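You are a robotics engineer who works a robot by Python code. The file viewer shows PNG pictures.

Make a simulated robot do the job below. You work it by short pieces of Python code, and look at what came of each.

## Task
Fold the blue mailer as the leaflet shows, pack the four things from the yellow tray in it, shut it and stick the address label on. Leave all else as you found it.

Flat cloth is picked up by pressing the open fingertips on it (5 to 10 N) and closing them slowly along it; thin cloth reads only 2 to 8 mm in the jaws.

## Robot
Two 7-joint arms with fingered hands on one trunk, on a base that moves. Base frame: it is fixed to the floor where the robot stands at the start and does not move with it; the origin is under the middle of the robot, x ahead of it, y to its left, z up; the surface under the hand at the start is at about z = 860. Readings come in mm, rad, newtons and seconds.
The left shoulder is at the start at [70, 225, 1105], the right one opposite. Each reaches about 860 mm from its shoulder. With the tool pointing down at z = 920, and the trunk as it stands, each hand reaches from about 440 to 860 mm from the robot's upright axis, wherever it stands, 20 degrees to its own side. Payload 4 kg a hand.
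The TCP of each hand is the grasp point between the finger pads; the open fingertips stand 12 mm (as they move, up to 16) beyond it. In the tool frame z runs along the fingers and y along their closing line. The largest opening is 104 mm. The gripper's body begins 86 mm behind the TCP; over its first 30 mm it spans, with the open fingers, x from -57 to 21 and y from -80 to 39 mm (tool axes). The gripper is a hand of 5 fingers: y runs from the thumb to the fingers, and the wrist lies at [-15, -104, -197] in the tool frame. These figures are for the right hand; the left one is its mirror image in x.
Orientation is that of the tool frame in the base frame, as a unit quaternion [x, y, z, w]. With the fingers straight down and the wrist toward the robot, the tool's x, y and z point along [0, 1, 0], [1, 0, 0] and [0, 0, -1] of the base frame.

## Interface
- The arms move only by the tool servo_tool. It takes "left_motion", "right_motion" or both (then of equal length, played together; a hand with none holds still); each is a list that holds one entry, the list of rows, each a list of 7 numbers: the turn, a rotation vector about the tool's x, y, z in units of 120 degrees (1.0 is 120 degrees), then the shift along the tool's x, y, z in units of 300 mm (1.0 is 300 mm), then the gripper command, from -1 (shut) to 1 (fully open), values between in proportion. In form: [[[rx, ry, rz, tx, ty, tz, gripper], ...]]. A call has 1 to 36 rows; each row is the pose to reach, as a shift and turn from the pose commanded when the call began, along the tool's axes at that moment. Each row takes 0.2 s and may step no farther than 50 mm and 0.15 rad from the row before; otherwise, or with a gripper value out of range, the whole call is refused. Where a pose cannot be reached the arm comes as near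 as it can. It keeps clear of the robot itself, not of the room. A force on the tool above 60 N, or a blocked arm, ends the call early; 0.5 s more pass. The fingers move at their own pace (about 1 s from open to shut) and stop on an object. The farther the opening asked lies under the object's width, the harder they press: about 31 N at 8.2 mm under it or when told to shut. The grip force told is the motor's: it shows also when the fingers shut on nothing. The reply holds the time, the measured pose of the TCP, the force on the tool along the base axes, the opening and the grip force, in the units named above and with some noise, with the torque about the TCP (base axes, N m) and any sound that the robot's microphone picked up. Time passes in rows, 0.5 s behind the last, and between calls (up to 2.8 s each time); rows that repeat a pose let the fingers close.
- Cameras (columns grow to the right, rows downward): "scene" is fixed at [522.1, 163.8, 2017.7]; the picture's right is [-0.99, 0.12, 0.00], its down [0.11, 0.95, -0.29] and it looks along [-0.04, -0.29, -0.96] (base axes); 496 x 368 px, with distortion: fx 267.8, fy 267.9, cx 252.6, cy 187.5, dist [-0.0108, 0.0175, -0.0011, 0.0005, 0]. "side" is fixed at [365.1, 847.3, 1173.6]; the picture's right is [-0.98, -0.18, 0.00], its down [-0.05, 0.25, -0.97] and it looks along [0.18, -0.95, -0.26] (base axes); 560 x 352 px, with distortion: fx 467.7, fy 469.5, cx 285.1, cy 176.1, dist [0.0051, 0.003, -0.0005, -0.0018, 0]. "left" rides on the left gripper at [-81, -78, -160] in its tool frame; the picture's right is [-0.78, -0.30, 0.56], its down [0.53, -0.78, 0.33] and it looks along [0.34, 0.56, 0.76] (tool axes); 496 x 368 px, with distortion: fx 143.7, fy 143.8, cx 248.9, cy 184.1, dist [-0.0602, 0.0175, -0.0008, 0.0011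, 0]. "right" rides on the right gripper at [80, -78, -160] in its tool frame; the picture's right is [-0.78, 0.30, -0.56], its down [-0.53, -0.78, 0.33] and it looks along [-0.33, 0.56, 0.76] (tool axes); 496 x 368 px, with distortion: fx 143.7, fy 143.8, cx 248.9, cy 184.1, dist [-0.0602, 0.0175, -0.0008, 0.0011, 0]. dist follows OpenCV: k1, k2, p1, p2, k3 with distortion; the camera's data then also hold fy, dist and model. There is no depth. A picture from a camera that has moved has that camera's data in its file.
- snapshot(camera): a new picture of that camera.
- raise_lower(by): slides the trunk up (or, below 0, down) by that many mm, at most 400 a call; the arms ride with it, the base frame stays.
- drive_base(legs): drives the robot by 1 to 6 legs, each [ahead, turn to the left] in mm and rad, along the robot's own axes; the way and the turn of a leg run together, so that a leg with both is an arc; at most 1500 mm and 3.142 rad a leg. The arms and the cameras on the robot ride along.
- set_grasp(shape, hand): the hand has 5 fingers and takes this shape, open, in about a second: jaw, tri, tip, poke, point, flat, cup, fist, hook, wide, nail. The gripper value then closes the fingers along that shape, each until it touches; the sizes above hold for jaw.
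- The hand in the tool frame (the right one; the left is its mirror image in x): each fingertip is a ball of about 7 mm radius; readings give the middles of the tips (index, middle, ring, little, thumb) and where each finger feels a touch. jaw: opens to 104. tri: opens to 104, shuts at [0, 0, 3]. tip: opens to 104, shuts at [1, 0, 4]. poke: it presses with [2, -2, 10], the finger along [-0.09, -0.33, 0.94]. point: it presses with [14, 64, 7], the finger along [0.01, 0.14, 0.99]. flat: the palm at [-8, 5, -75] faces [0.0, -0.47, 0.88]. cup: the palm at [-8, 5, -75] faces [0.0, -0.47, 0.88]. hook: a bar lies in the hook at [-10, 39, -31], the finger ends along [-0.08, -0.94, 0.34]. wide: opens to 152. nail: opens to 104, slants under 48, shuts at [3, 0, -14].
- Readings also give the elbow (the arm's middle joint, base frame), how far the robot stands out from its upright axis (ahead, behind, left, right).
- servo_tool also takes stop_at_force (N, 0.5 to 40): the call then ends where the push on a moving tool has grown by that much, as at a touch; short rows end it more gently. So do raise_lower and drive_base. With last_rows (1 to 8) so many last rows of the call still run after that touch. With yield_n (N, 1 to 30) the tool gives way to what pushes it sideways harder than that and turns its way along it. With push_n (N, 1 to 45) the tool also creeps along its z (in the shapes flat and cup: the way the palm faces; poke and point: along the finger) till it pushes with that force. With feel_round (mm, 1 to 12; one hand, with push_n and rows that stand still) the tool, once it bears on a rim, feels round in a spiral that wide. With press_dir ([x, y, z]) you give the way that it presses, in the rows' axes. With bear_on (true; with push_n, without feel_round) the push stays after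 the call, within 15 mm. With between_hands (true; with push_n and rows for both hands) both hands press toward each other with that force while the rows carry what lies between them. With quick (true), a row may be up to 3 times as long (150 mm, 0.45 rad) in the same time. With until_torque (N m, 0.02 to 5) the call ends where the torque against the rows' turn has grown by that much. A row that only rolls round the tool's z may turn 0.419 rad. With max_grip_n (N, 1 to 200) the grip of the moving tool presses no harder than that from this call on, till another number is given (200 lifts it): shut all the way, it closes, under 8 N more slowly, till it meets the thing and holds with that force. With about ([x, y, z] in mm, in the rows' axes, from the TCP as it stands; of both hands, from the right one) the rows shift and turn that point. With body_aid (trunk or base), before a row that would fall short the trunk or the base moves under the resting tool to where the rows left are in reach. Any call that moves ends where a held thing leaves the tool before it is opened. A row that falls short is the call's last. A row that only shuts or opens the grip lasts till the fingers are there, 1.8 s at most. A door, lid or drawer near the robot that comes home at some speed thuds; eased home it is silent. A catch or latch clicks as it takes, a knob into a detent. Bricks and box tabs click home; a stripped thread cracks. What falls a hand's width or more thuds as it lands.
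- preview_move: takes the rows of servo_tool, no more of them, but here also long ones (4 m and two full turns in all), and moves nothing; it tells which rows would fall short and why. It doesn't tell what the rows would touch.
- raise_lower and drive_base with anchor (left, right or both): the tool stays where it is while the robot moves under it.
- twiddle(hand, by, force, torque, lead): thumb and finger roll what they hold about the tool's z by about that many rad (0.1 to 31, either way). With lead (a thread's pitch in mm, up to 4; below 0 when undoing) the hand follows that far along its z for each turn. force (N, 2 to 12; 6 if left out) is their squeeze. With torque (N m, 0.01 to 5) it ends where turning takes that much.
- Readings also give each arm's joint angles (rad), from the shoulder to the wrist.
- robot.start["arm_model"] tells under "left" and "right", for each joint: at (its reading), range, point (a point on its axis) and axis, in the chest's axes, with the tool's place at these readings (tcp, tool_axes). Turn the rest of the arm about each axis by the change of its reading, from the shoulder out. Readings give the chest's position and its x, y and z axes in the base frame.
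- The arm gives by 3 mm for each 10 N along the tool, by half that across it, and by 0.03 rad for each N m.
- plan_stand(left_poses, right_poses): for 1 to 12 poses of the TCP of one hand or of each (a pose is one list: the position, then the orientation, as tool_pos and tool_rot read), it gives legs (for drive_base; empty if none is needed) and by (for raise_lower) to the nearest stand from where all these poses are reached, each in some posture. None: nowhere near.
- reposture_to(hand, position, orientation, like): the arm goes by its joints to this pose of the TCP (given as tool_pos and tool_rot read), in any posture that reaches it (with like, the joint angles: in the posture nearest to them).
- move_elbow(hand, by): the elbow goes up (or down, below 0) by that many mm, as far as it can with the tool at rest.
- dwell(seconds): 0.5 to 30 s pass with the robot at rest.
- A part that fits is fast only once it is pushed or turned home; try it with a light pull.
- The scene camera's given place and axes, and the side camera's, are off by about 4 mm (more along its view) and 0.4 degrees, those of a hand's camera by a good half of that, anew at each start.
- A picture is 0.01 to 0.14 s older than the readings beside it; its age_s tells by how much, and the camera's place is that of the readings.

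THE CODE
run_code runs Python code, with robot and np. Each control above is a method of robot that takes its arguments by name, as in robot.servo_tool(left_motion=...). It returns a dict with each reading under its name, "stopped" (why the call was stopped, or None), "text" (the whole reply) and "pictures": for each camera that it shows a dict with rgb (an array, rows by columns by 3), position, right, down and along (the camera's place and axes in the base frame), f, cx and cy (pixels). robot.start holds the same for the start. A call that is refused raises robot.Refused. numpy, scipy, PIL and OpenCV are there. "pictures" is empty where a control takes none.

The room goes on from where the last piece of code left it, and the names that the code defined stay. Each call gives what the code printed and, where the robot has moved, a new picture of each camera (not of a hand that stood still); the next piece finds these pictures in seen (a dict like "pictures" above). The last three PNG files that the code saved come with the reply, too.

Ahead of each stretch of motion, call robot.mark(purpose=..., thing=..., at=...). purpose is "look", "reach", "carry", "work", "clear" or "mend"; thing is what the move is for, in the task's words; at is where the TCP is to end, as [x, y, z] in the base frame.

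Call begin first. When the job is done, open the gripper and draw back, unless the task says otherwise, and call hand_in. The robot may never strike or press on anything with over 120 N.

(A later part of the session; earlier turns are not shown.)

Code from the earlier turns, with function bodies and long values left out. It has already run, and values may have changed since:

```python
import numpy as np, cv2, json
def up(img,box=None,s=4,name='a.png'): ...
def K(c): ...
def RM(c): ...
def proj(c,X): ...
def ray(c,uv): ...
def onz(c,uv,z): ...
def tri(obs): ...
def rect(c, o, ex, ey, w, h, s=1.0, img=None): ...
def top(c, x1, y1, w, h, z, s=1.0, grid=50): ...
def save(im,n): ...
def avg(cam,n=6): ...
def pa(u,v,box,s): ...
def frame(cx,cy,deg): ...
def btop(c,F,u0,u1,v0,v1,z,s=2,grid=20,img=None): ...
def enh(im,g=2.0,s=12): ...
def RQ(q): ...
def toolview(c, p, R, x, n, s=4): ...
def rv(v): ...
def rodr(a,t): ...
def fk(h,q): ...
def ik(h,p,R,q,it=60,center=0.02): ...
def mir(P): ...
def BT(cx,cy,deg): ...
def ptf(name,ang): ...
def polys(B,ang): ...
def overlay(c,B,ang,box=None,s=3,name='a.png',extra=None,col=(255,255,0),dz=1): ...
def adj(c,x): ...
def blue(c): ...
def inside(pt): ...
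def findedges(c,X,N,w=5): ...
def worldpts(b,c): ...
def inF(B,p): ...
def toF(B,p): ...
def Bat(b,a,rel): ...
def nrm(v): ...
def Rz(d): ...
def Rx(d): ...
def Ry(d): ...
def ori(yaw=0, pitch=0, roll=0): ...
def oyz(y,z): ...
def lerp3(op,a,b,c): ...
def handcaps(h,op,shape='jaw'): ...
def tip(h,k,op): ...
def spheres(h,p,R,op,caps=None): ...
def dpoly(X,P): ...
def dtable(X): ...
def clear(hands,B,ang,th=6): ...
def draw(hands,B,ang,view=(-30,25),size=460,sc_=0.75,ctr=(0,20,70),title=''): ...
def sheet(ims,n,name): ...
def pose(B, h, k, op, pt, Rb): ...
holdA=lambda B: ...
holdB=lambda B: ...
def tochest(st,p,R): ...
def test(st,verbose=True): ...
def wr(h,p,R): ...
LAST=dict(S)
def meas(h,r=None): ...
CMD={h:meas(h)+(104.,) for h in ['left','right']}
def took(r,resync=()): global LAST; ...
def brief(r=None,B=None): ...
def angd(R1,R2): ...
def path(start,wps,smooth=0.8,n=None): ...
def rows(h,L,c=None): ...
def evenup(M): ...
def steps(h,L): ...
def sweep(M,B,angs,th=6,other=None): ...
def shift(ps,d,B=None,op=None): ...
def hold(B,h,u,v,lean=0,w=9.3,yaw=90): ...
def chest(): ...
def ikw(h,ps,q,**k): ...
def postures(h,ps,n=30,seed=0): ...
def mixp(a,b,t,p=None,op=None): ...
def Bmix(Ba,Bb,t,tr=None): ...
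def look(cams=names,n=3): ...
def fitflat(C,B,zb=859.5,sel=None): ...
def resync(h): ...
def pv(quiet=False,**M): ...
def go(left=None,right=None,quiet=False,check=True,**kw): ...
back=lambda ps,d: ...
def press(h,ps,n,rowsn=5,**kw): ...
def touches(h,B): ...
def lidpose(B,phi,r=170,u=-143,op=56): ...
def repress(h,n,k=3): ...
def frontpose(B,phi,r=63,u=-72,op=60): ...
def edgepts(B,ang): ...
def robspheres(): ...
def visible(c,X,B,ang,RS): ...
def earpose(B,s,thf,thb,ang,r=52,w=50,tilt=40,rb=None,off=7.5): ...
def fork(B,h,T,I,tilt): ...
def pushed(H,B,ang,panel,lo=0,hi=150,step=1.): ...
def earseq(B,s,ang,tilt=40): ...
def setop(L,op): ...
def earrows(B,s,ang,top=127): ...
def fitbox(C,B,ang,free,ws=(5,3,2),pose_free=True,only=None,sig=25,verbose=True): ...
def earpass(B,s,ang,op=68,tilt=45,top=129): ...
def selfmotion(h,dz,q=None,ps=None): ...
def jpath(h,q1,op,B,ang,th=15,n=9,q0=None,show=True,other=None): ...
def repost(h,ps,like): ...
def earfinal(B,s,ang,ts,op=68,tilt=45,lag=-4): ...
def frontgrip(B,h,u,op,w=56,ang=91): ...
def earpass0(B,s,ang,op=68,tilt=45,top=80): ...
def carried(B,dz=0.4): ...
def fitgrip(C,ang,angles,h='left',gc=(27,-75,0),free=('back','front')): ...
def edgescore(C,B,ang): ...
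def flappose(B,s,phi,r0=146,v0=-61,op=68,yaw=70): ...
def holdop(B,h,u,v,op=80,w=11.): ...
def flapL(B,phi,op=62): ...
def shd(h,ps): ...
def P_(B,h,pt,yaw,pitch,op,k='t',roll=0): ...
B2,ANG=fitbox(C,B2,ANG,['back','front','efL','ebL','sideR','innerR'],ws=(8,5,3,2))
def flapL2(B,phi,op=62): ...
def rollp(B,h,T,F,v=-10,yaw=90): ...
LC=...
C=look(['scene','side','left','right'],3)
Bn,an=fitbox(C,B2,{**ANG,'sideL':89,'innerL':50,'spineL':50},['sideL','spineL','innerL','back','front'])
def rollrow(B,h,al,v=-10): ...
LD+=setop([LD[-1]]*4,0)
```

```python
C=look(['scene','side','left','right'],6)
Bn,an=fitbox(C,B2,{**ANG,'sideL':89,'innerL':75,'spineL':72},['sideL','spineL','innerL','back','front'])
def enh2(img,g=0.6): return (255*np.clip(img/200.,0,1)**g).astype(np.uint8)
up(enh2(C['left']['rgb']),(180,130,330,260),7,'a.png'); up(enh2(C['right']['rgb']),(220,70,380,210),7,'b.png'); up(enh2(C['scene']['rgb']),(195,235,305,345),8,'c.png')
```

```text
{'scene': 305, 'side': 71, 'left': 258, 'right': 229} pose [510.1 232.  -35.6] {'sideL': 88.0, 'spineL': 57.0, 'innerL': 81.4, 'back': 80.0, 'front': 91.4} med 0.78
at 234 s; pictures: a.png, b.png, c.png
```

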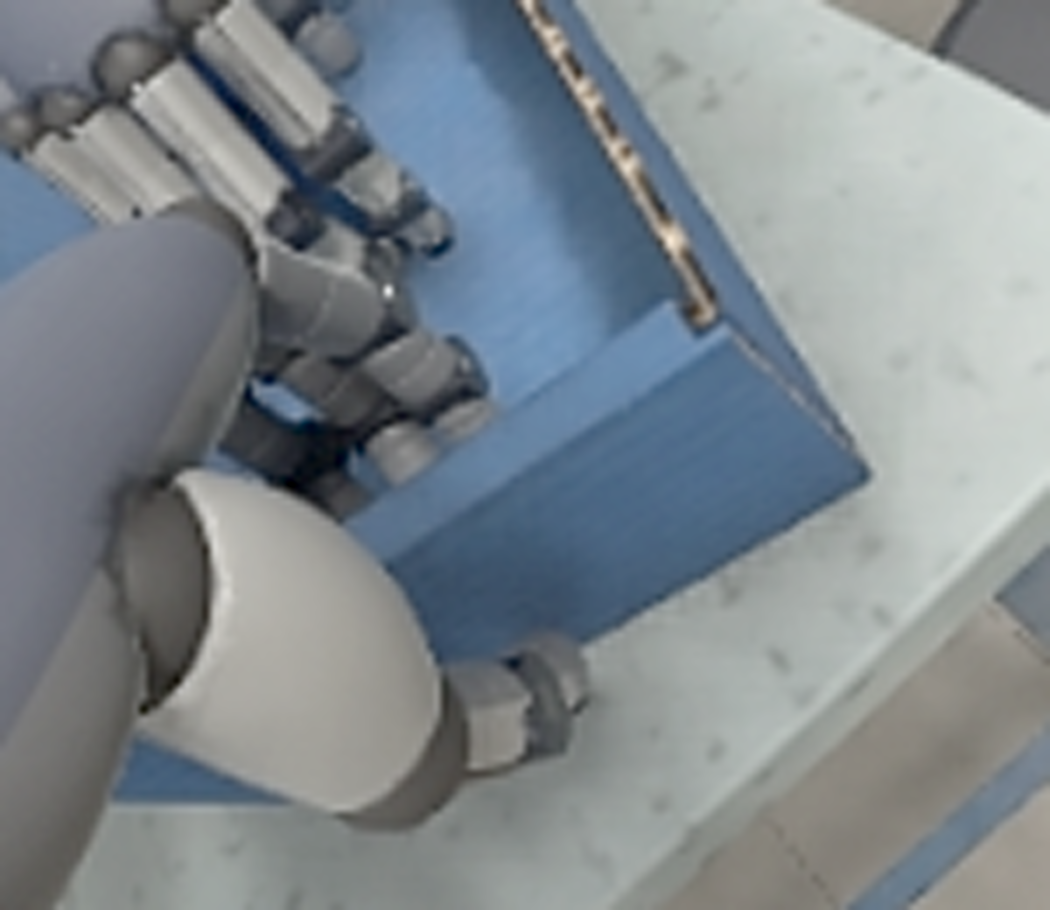

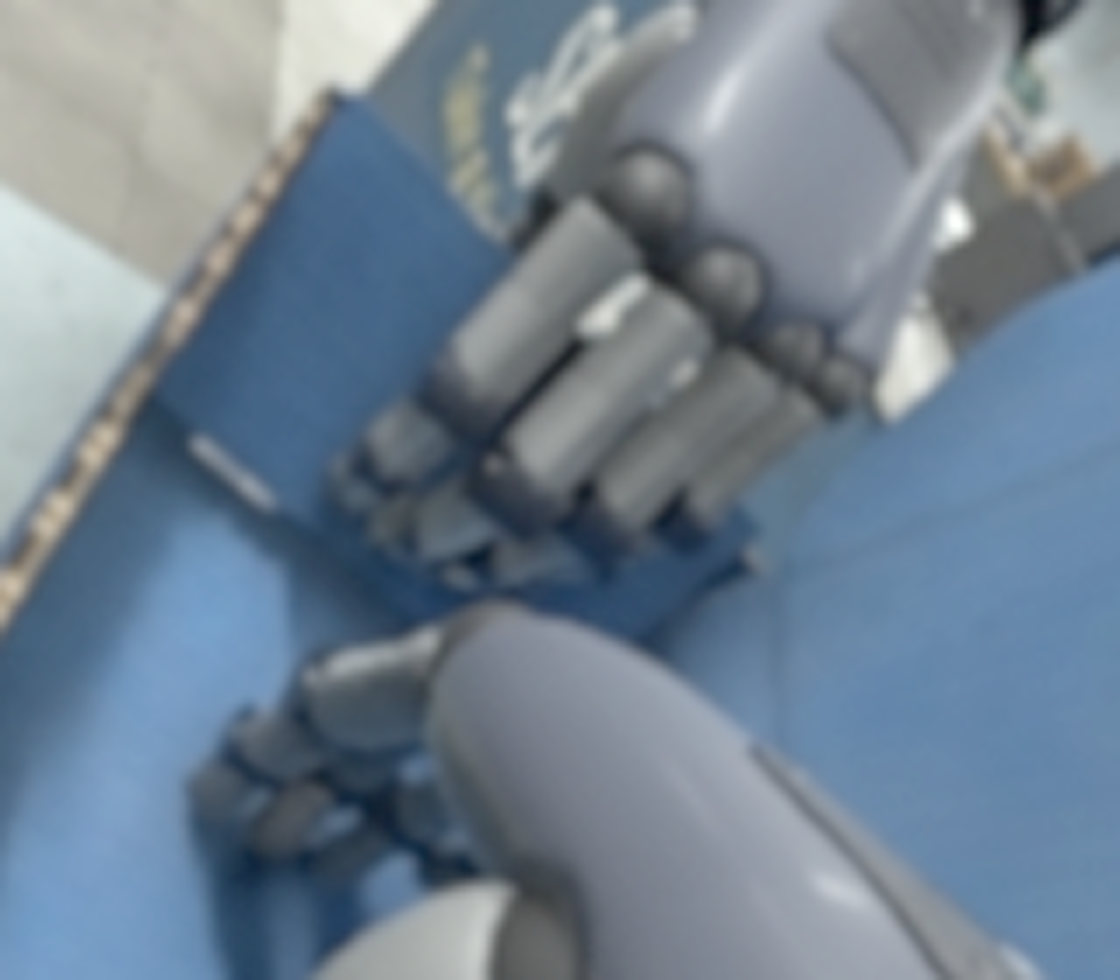

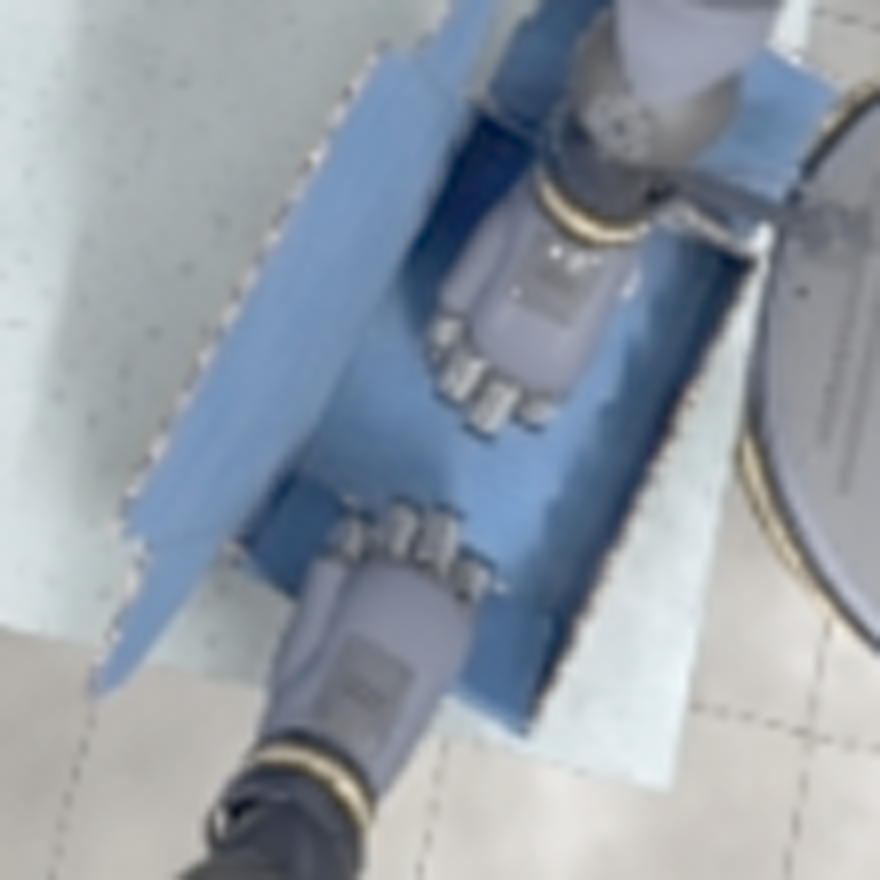

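```python
def ovl(c,B,ang,box,s,only,col=(255,255,0),g=0.6):
    c2={**c,'rgb':enh2(c['rgb'],g)}; PS=polys(B,ang)
    return overlay(c2,None,ang,box,s,None,extra=[PS[k]+[0,0,1] for k in only],col=col)
ims=[]
for sp,inn in [(57,91),(75,73)]:
    a={**an,'spineL':sp,'innerL':inn,'sideL':89}
    ims.append(ovl(C['left'],Bn,a,(200,150,320,240),6,['sideL','spineL','innerL','front','ebL']))
    ims.append(cv2.resize(ovl(C['right'],Bn,a,(225,70,365,175),5,['sideL','spineL','innerL','front','ebL','back']),(720,540)))
sheet(ims,2,'a.png')
for bk in [80,83,85,87,90]:
    print(bk,toF(Bn,polys(Bn,{**an,'back':bk,'ebL':92})['ebL']).round(1).tolist())
print(LAST['text'])
```

```text
80 [[-117.0, 76.8, 3.7], [-114.5, 4.9, 16.3], [-114.5, 14.6, 71.5], [-115.3, 41.7, 80.9], [-117.0, 88.9, 72.6]]
83 [[-117.0, 76.6, 3.7], [-114.5, 4.2, 12.6], [-114.5, 11.0, 68.2], [-115.3, 37.5, 79.0], [-117.0, 85.2, 73.2]]
85 [[-117.0, 76.5, 3.7], [-114.5, 3.9, 10.0], [-114.5, 8.7, 65.8], [-115.3, 34.8, 77.6], [-117.0, 82.6, 73.4]]
87 [[-117.0, 76.4, 3.7], [-114.5, 3.6, 7.5], [-114.5, 6.5, 63.4], [-115.3, 32.2, 76.1], [-117.0, 80.1, 73.6]]
90 [[-117.0, 76.3, 3.7], [-114.5, 3.3, 3.7], [-114.5, 3.3, 59.7], [-115.3, 28.3, 73.7], [-117.0, 76.3, 73.7]]
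time_s: 218.5
left_tool_pos: [562.5, 327.3, 896.8]
left_tool_rot: [0.95, -0.311, 0.0, 0.009]
left_force: [-5.7, -6.5, 12.1]
left_mean force: [-5.83, -6.73, 12.08]
left_torque: [-0.26, 0.15, -0.09]
left_gripper_width: 38.3
left_grasp_force: 5.0
left_shape: wide
left_fingertips: [[-5.9, 28.8, 3.9], [10.3, 28.7, 4.1], [27.6, 27.2, -0.2], [43.4, 24.8, -12.0], [-0.9, -21.9, 3.5]]
left_touch: [[-5.2, 25.6, 5.8], [10.5, 25.1, 5.6], [28.1, 23.6, 2.6], -, -]
left_joint angles: [0.586, 0.703, -0.522, 1.607, 1.52, -1.641, -1.281]
left_elbow: [423.3, 617.0, 1031.1]
right_tool_pos: [477.2, 194.5, 874.6]
right_tool_rot: [0.303, 0.953, 0.002, 0.002]
right_force: [1.2, 1.3, 15.8]
right_mean force: [1.3, 1.77, 15.27]
right_still pressing with: 15
right_torque: [-0.11, 0.07, -0.02]
right_gripper_width: 78.0
right_grasp_force: 0.2
right_shape: jaw
right_fingertips: [[5.7, 45.6, 3.5], [-11.1, 45.8, 5.0], [-26.5, 47.2, 0.0], [-43.0, 48.2, -14.6], [0.1, -45.0, 3.3]]
right_touch: [-, [-8.7, 46.7, 11.5], -, -, [3.7, -49.8, 10.6]]
right_joint angles: [1.85, 0.07, -2.482, 1.77, 0.459, -0.077, 1.408]
right_elbow: [318.9, -58.2, 1310.3]
left joints allow a turn about the tool's z of: [2.269, -2.967]
trunk travel left (down, up): [-730.0, 210.0]
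robot x, y, heading: [49.2, 306.8, -0.388]
stands out: [563.0, 270.0, 509.0, 308.0]
chest position: [43.9, 304.4, 1236.2]
chest axes: [[0.9252, -0.3794, 0.0027], [0.3794, 0.9252, 0.0016], [-0.0031, -0.0005, 1.0]]
at 234 s; pictures: a.png
```

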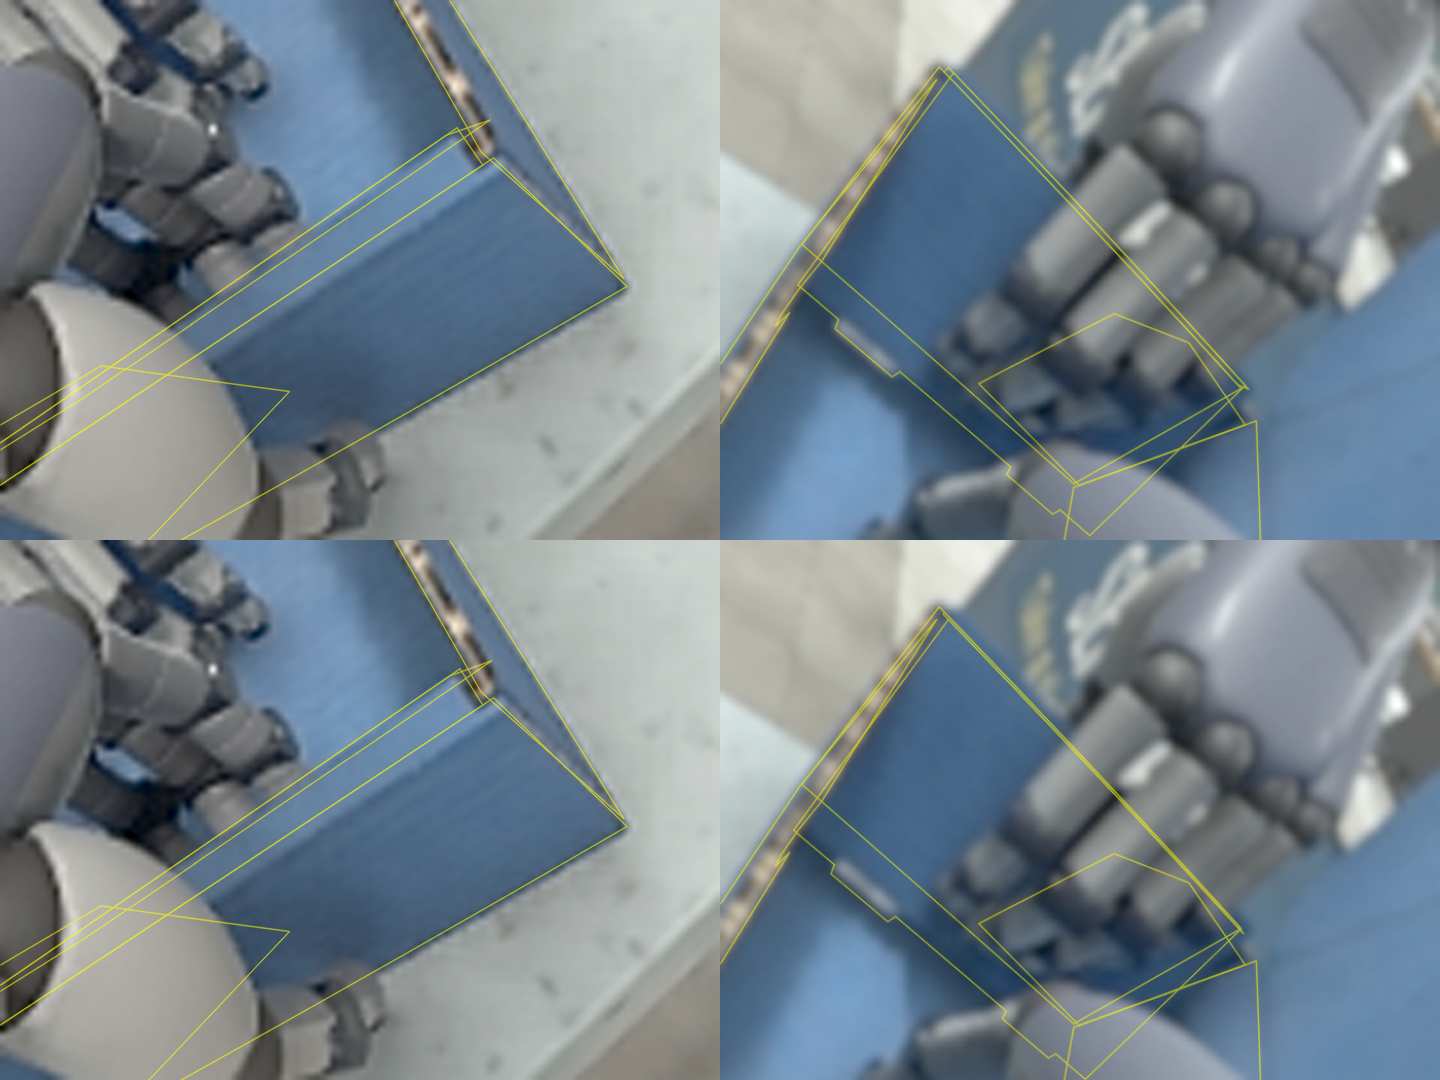

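```python
B2=BT(509.7,232.1,-35.6)
ANG.update(sideL=89,spineL=57,innerL=80,front=91,back=80,efL=96,ebL=96)
relL=rollrow(B2,'left',46)
LL=path(CMD['left'],[(relL,7)],smooth=0.4); LL=setop(LL,relL[2])
up1=shift(CMD['right'],(0,0,60))
w1=P_(B2,'right',(10,-10,150),70,0,76,'m')
w2=P_(B2,'right',(20,70,310),20,8,66,'m')
w3=P_(B2,'right',(20,140,318),0,10,62,'m')
w4=P_(B2,'right',(20,138,268),0,10,62,'m')
w5=P_(B2,'right',(20,92,268),0,10,62,'m')
w6=P_(B2,'right',(20,50,266),0,10,62,'m')
RR=path(CMD['right'],[(up1,25),(w1,35),(w2,35),(w3,30),(w4,20),(w5,14),(w6,11)],smooth=0.6)
RR=[CMD['right']]*(len(LL)-1)+RR
print(len(LL),len(RR),steps('right',RR),steps('left',LL))
sweep({'right':RR[:-8]},B2,ANG,th=8,other={'left':relL})
print(clear({'right':w6,'left':relL},B2,{**ANG,'back':90,'lid':10,'tuck':3},10))
print(clear({'right':w6,'left':rollrow(B2,'left',90)},B2,{**ANG,'back':90,'lid':10,'tuck':3,'spineL':90,'innerL':90},10))
pv(left=LL,right=RR)
postures('right',w6)
```

```text
4 29 (np.float64(31.062155185376763), np.float64(0.12469138819207914)) (np.float64(6.637659804303405), np.float64(0.04883418720038925))
0 ['r.m2-base -3', 'r.t0-efR 7', 'r.m2-TABLE -1', 'l.t2-sideL -1', 'l.m2-innerL -1']
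1 ['r.m2-base -3', 'r.t0-efR 7', 'r.m2-TABLE -1', 'l.t2-sideL -1', 'l.m2-innerL -1']
2 ['r.m2-base -3', 'r.t0-efR 7', 'r.m2-TABLE -1', 'l.t2-sideL -1', 'l.m2-innerL -1']
3 ['r.t1-efR 8', 'l.t2-sideL -1', 'l.m2-innerL -1']
4 ['l.t2-sideL -1', 'l.m2-innerL -1']
5 ['l.t2-sideL -1', 'l.m2-innerL -1']
6 ['l.t2-sideL -1', 'l.m2-innerL -1']
7 ['l.t2-sideL -1', 'l.m2-innerL -1']
8 ['l.t2-sideL -1', 'l.m2-innerL -1']
9 ['l.t2-sideL -1', 'l.m2-innerL -1']
10 ['l.t2-sideL -1', 'l.m2-innerL -1']
11 ['l.t2-sideL -1', 'l.m2-innerL -1']
12 ['l.t2-sideL -1', 'l.m2-innerL -1']
13 ['l.t2-sideL -1', 'l.m2-innerL -1']
14 ['l.t2-sideL -1', 'l.m2-innerL -1']
15 ['l.t2-sideL -1', 'l.m2-innerL -1']
16 ['l.t2-sideL -1', 'l.m2-innerL -1']
17 ['l.t2-sideL -1', 'l.m2-innerL -1']
18 ['l.t2-sideL -1', 'l.m2-innerL -1']
19 ['r.i2-tuck 3', 'l.t2-sideL -1', 'l.m2-innerL -1']
20 ['r.l2-tuck -3', 'l.t2-sideL -1', 'l.m2-innerL -1']
['r.m2-tuck 1', 'l.t2-efL 9', 'l.t2-sideL -1', 'l.m2-innerL -1']
['r.m2-tuck 1', 'l.i2-efL -2', 'l.m2-ebL -2', 'l.t2-sideL -1', 'l.m2-innerL 0']
29 rows; ['every row is in reach']
[ 1.98 -0.06 -1.72  1.78 -1.93  1.7  -1.1 ] margin 0.30 elbow [ 317.   -8. 1365.]
[ 1.85 -0.05 -1.61  1.78  1.09 -1.84  1.98] margin 0.17 elbow [ 329.  -17. 1326.]
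at 236 s; pictures: scene, side
```

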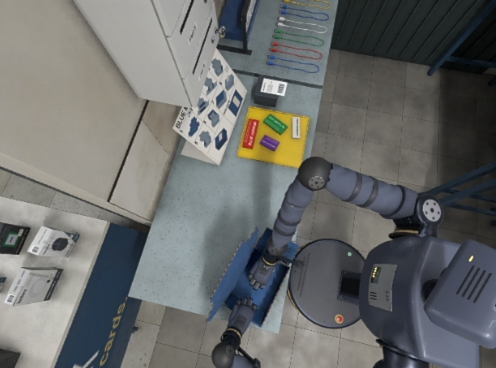

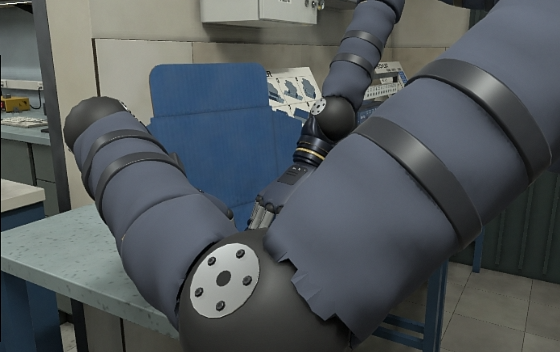

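```python
w1=P_(B2,'right',(10,-10,150),72,0,76,'i')
w2=P_(B2,'right',(5,70,312),42,8,66,'i')
w3=P_(B2,'right',(5,146,320),28,10,62,'i')
w4=P_(B2,'right',(5,142,268),28,10,62,'i')
w5=P_(B2,'right',(5,92,268),28,10,62,'i')
w6=P_(B2,'right',(5,52,266),28,10,62,'i')
RR=path(CMD['right'],[(up1,25),(w1,35),(w2,35),(w3,30),(w4,20),(w5,14),(w6,11)],smooth=0.6)
RR=[CMD['right']]*(len(LL)-1)+RR
sweep({'right':RR[4:-7]},B2,ANG,th=8)
print(clear({'right':w6},B2,{**ANG,'back':90,'lid':10,'tuck':3},10))
if pv(left=LL,right=RR):
    robot.mark(purpose='mend',thing='back wall of the blue mailer',at=w6[0].round().tolist())
    r=go(left=LL,right=RR)
    touches('left',B2); touches('right',B2)
    C=look(['scene','side','left','right'],3)
    Bn,an=fitbox(C,B2,{**ANG,'back':88,'lid':10,'tuck':3,'spineL':65,'innerL':70},['back','lid','tuck','front','sideL'])
    overlay(C['side'],Bn,an,(60,0,460,352),2,'a.png'); overlay(C['left'],Bn,an,None,2,'b.png'); overlay(C['right'],Bn,an,None,2,'c.png')
```

```text
13 ['r.i2-tuck 7']
14 ['r.i1-tuck 1']
15 ['r.i1-tuck -9']
['r.i2-tuck 3']
27 rows; ['every row is in reach']
t 244.9 stopped: None
  left pos [560.3 319.3 905.2] err [ 1.2  1.  -1.5] 0.1deg F [-0.5, 0.7, 1.5] T [-0.01, -0.01, -0.01] w 41.3 gf 0.1 q [ 0.57  0.7  -0.48  1.58  1.64 -1.62 -1.31]
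  right pos [ 514.   196.1 1119.8] err [ 3.4 -0.7 -3. ] 0.5deg F [0.0, -1.0, 0.3] T [0.01, -0.01, 0.0] w 61.8 gf 0.0 q [ 2.22  0.14 -1.96  2.01  1.18 -1.1   1.79]
  > left_touch: [[-5.7, 22.7, 8.3], [11.3, 23.3, 6.7], -, -, [0.5, -22.1, 3.6]]
  > right_touch: [[8.8, 33.4, 2.6], -, -, -, -]
  > left joints allow a turn about the tool's z of: [2.094, -2.618]
  > right joints allow a turn about the tool's z of: [1.92, -0.873]
left touch in box: [[-76.6, -15.3, 40.5], [-76.3, 1.7, 42.2], None, None, [-121.6, -9.2, 38.2]]
left tips in box: [[-71.3, -15.5, 45.8], [-71.4, 0.7, 45.6], [-72.8, 18.5, 49.8], [-71.6, 33.1, 62.0], [-127.0, -9.4, 38.2]]
right touch in box: [[3.4, 49.8, 262.8], None, None, None, None]
right tips in box: [[3.8, 54.7, 263.0], [19.2, 63.2, 262.6], [32.6, 71.4, 266.8], [47.4, 73.1, 277.1], [44.5, -8.9, 250.6]]
{'scene': 230, 'side': 84, 'left': 356, 'right': 312} pose [506.1 231.7 -36.6] {'back': 90.0, 'lid': 7.2, 'tuck': 0.4, 'front': 91.1, 'sideL': 84.3} med 0.87
at 245 s; pictures: scene, right, left, side, a.png, b.png, c.png
```

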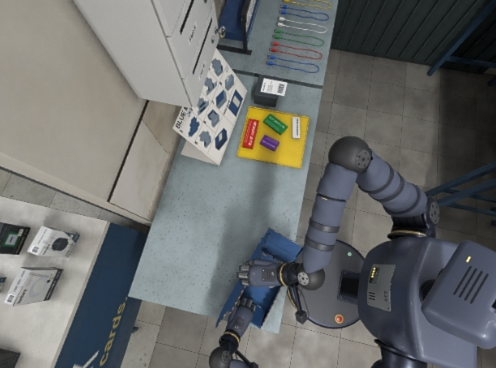

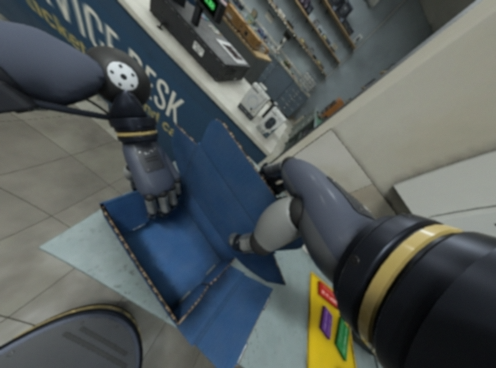

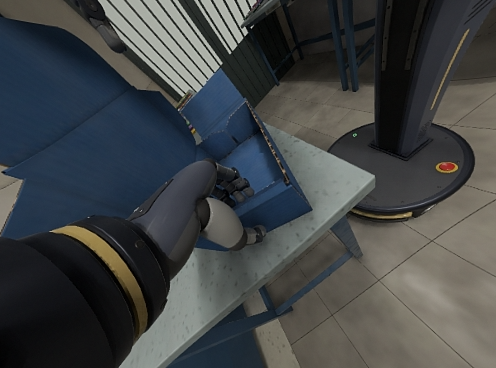

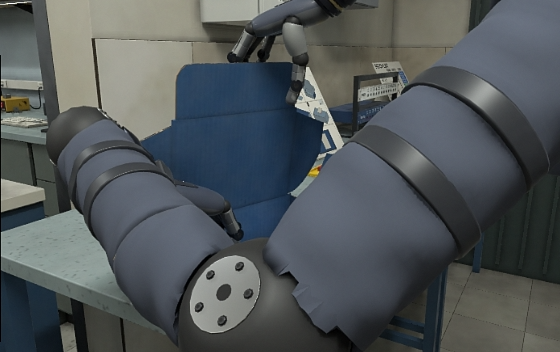

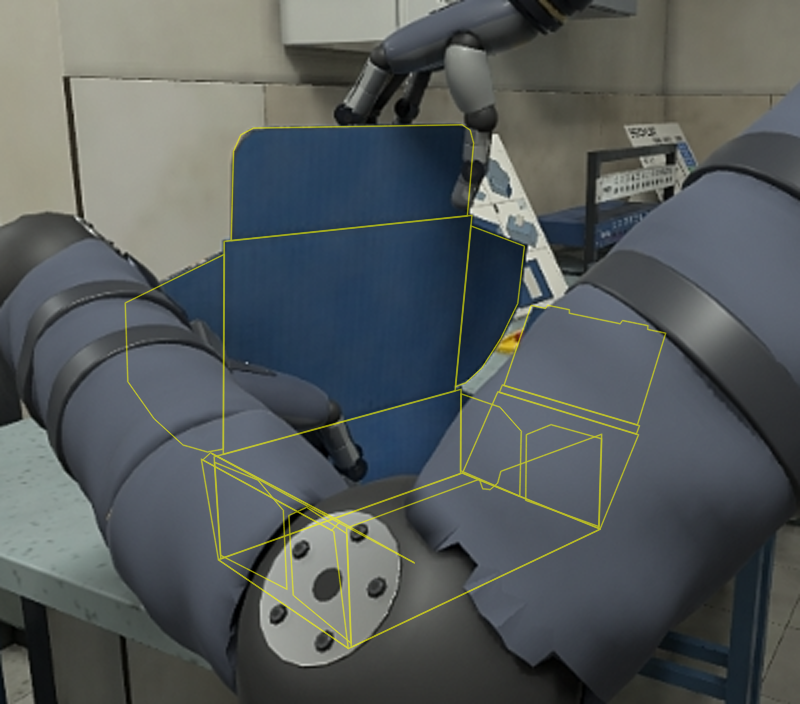

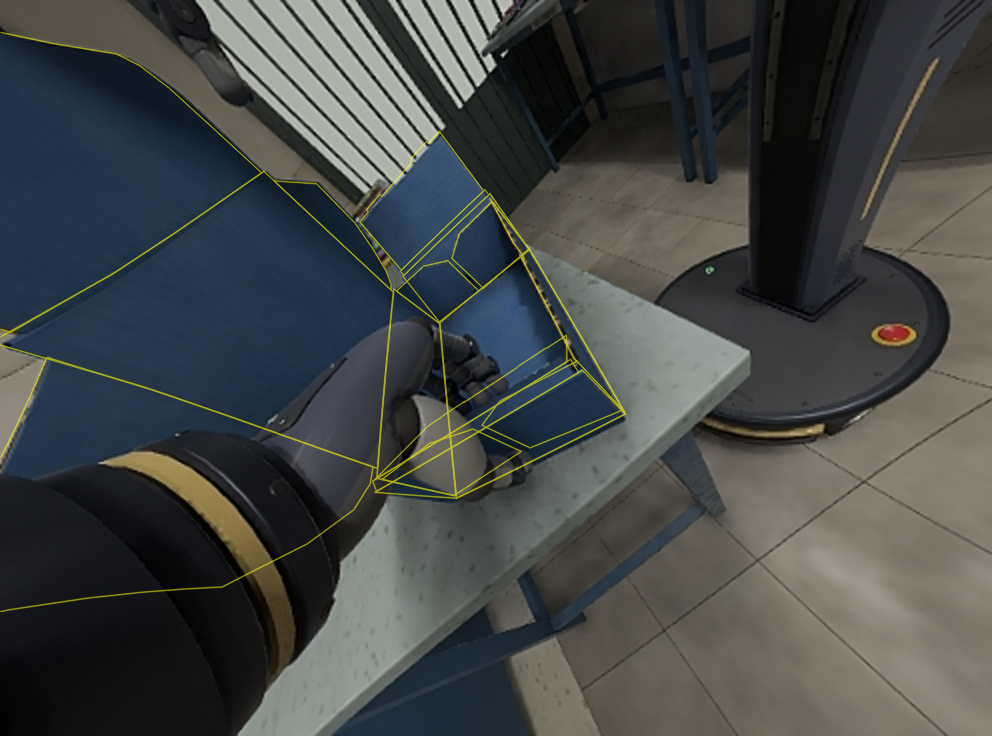

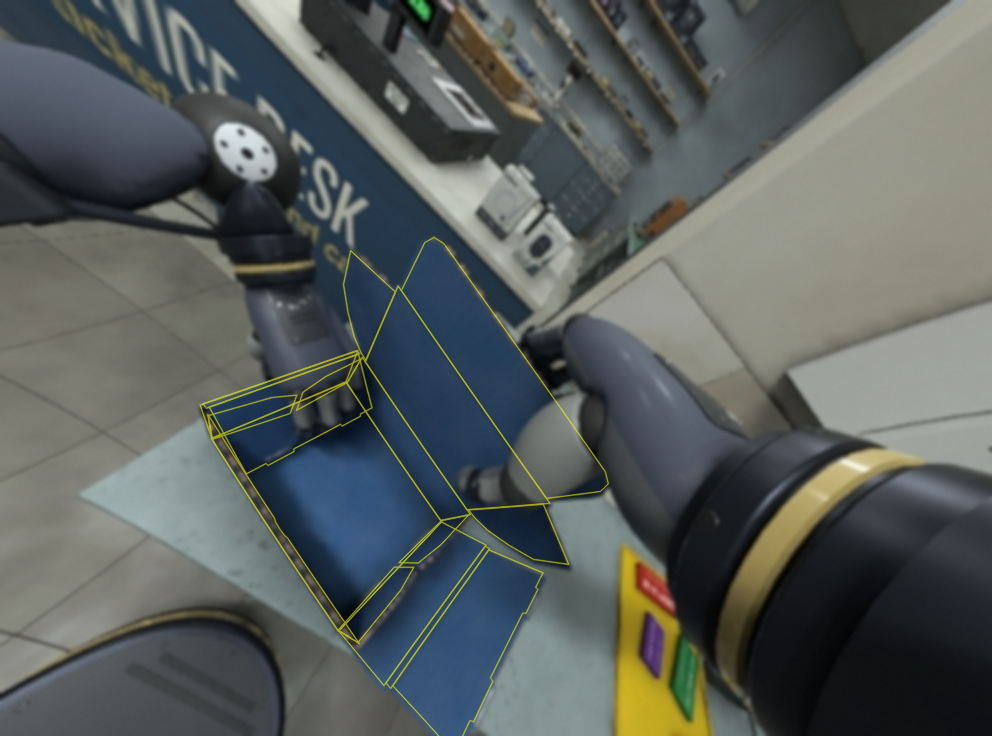

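```python
B2=BT(507,231.8,-36.4); ANG.update(back=90,lid=7,tuck=0)
LD=[rollrow(B2,'left',a) for a in [52,58,64,70,76,81,86,90]]
LD+=setop([LD[-1]]*1,0)
robot.mark(purpose='work',thing='left inner side wall of the blue mailer',at=LD[-1][0].round().tolist())
r=go(left=LD)
touches('left',B2)
```

```text
t 247.3 stopped: None
  left pos [567.5 330.2 893.6] err [ 0.2 -0.2  1.7] 0.6deg F [-2.6, -2.5, 8.1] T [-0.05, 0.04, -0.01] w 15.3 gf 24.8 q [ 0.6   0.72 -0.54  1.61  1.53 -1.63 -1.29]
  right pos [ 513.2  195.6 1119.8] err [ 2.6 -1.2 -3. ] 0.4deg F [0.0, -0.2, 0.9] T [0.01, -0.02, -0.04] w 62.5 gf 0.0 q [ 2.22  0.14 -1.96  2.01  1.18 -1.1   1.79]
  > left_touch: [[-7.2, 8.4, 3.3], [11.5, 9.8, 3.0], [27.4, 10.9, -0.5], [42.6, 10.6, -12.2], [-2.4, -0.2, -0.5]]
  > right_touch: [[8.7, 31.7, 4.0], -, -, -, -]
  > left joints allow a turn about the tool's z of: [2.094, -2.967]
left touch in box: [[-106.7, -16.9, 30.3], [-105.3, 1.8, 30.7], [-104.2, 17.7, 34.3], [-104.6, 32.8, 46.1], [-115.3, -12.1, 34.1]]
left tips in box: [[-102.0, -16.5, 30.7], [-101.4, 0.0, 30.4], [-98.7, 17.4, 35.1], [-98.1, 31.6, 45.4], [-120.1, -10.7, 33.5]]
at 247 s; pictures: scene, left, side
```

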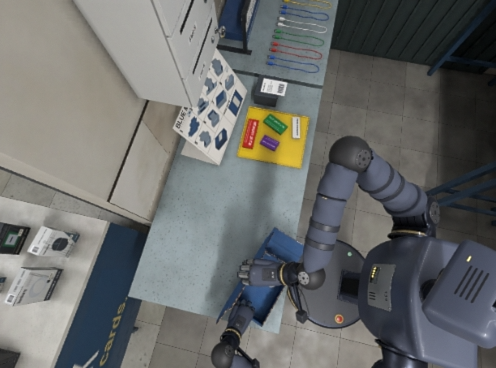

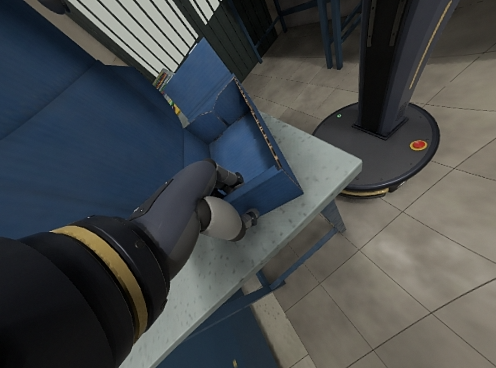

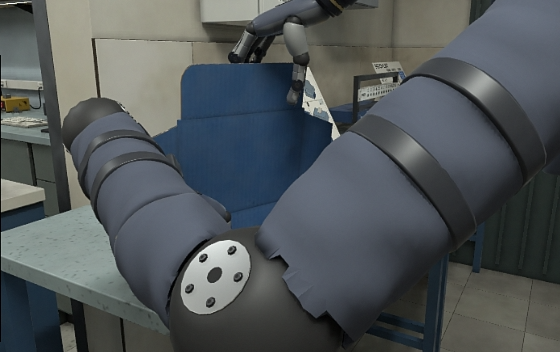

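```python
print(LAST['text']); print(LAST.keys())
C=look(['scene','side','left','right'],6)
Bn,an=fitbox(C,B2,{**ANG,'spineL':88,'innerL':88,'sideL':90,'efL':90,'ebL':90},['back','lid','tuck','front','sideL'])
touches('left',Bn)
a1=ovl(C['left'],Bn,an,(200,140,320,240),7,['sideL','front'])
a2=ovl(C['right'],Bn,an,(90,155,210,255),7,['front'])
sheet([a1,a2],2,'a.png')
up(enh2(C['scene']['rgb']),(195,235,305,345),8,'c.png')
```

```text
time_s: 247.3
left_tool_pos: [567.5, 330.2, 893.6]
left_tool_rot: [0.95, -0.313, 0.001, 0.005]
left_force: [-2.6, -2.5, 8.1]
left_torque: [-0.05, 0.04, -0.01]
left_gripper_width: 15.3
left_grasp_force: 24.8
left_shape: wide
left_fingertips: [[-6.8, 13.1, 3.0], [9.7, 13.7, 3.4], [27.1, 16.4, -1.2], [41.4, 17.1, -11.4], [-1.0, -5.0, 0.1]]
left_touch: [[-7.2, 8.4, 3.3], [11.5, 9.8, 3.0], [27.4, 10.9, -0.5], [42.6, 10.6, -12.2], [-2.4, -0.2, -0.5]]
left_joint angles: [0.599, 0.719, -0.543, 1.609, 1.529, -1.632, -1.286]
left_elbow: [426.1, 620.9, 1031.1]
right_tool_pos: [513.2, 195.6, 1119.8]
right_tool_rot: [0.75, 0.656, 0.054, 0.067]
right_force: [0.0, -0.2, 0.9]
right_torque: [0.01, -0.02, -0.04]
right_gripper_width: 62.5
right_grasp_force: 0.0
right_shape: jaw
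right_fingertips: [[6.3, 38.8, 3.7], [-11.5, 37.7, 3.7], [-27.2, 39.3, -0.2], [-44.0, 40.7, -11.4], [0.0, -38.8, 2.7]]
right_touch: [[8.7, 31.7, 4.0], -, -, -, -]
right_joint angles: [2.224, 0.14, -1.96, 2.007, 1.18, -1.101, 1.789]
right_elbow: [263.5, -55.2, 1430.2]
left joints allow a turn about the tool's z of: [2.094, -2.967]
trunk travel left (down, up): [-730.0, 210.0]
robot x, y, heading: [49.2, 306.7, -0.388]
stands out: [565.0, 270.0, 513.0, 326.0]
chest position: [47.8, 304.5, 1234.3]
chest axes: [[0.9252, -0.3794, 0.0007], [0.3794, 0.9252, 0.0009], [-0.001, -0.0006, 1.0]]
dict_keys(['stopped', 'text', 'time_s', 'left_tool_pos', 'left_tool_rot', 'left_force', 'left_torque', 'left_gripper_width', 'left_grasp_force', 'left_shape', 'left_fingertips', 'left_touch', 'left_joint angles', 'left_elbow', 'right_tool_pos', 'right_tool_rot', 'right_force', 'right_torque', 'right_gripper_width', 'right_grasp_force', 'right_shape', 'right_fingertips', 'right_touch', 'right_joint angles', 'right_elbow', "left joints allow a turn about the tool's z of", 'trunk travel left (down, up)', 'robot x, y, heading', 'stands out', 'chest position', 'chest axes', 'pictures'])
{'scene': 198, 'side': 58, 'left': 310, 'right': 188} pose [502.7 233.1 -37.4] {'back': 90.1, 'lid': 4.2, 'tuck': 4.0, 'front': 89.5, 'sideL': 90.9} med 1.09
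left touch in box: [[-107.9, -14.7, 30.3], [-106.9, 4.1, 30.7], [-106.1, 19.9, 34.3], [-106.7, 35.1, 46.1], [-116.7, -10.0, 34.1]]
left tips in box: [[-103.3, -14.2, 30.7], [-102.9, 2.3, 30.4], [-100.6, 19.7, 35.1], [-100.2, 34.0, 45.4], [-121.5, -8.7, 33.5]]
at 247 s; pictures: a.png, c.png
```

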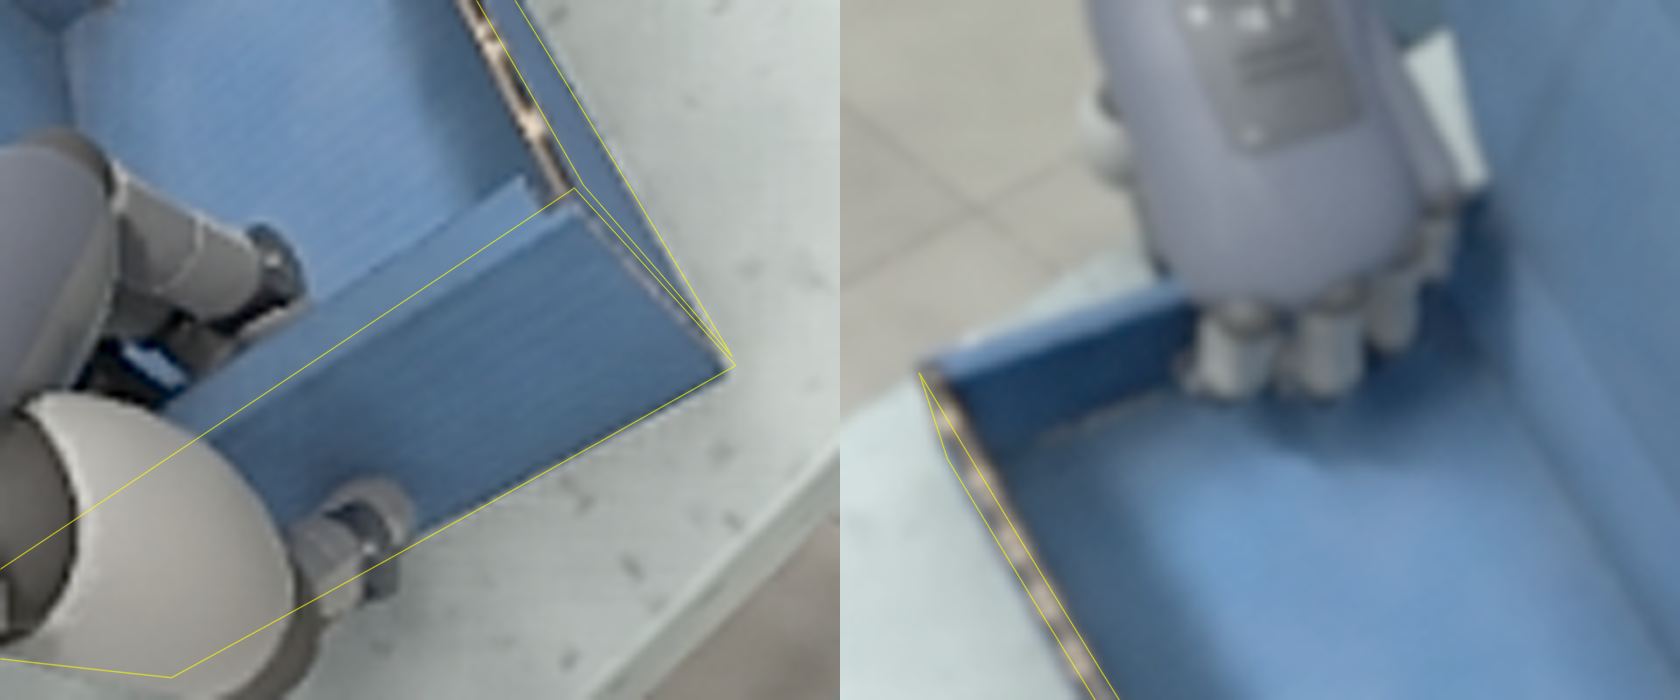

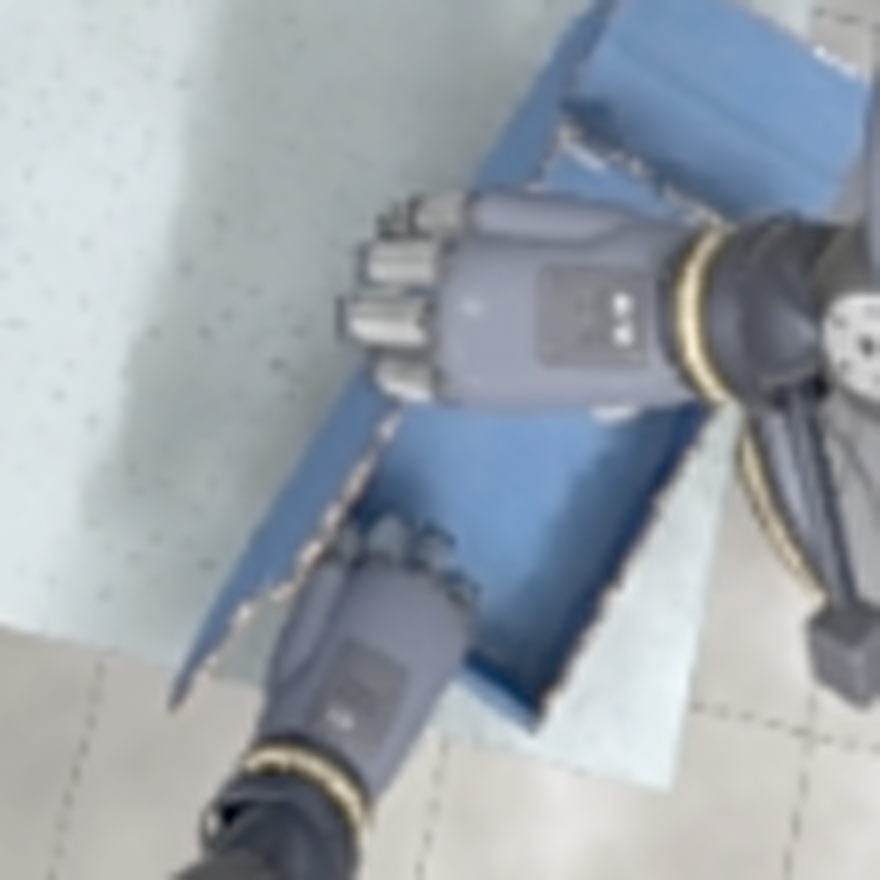

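```python
cL,cR=C['left'],C['right']
def px(p,o,s): return (np.array(p,float)+.5)/s-.5+o
def onv(c,uv,B,v,ax=1):
    o=toF(B,c['position']); d=ray(c,uv)@B[1]; return o+d*(v-o[ax])/d[ax]
print('camL',toF(Bn,cL['position']).round(),'camR',toF(Bn,cR['position']).round())
b=onv(cL,px((725,375),(200,140),7),Bn,0.5,2); print('bottom corner',b.round(1))
for nm,p,dv in [('side top',(577,205),0),('spine inner',(523,175),3),('spine outer',(545,215),3)]:
    print(nm,onv(cL,px(p,(200,140),7),Bn,b[1]+dv).round(1))
up(enh2(cL['rgb'],0.5),(255,150,315,205),16,'a.png')
up(enh2(cR['rgb'],0.45),(95,190,165,245),14,'b.png')
up(enh2(cR['rgb'],0.6),(160,240,290,368),7,'c.png')
```

```text
camL [-196.  -91.  193.] camR [  4. -99. 404.]
bottom corner [-119.2  -73.3    0.5]
side top [-110.8  -73.3   65.7]
spine inner [-109.   -70.3   77. ]
spine outer [-116.5  -70.3   76.5]
at 247 s; pictures: a.png, b.png, c.png
```

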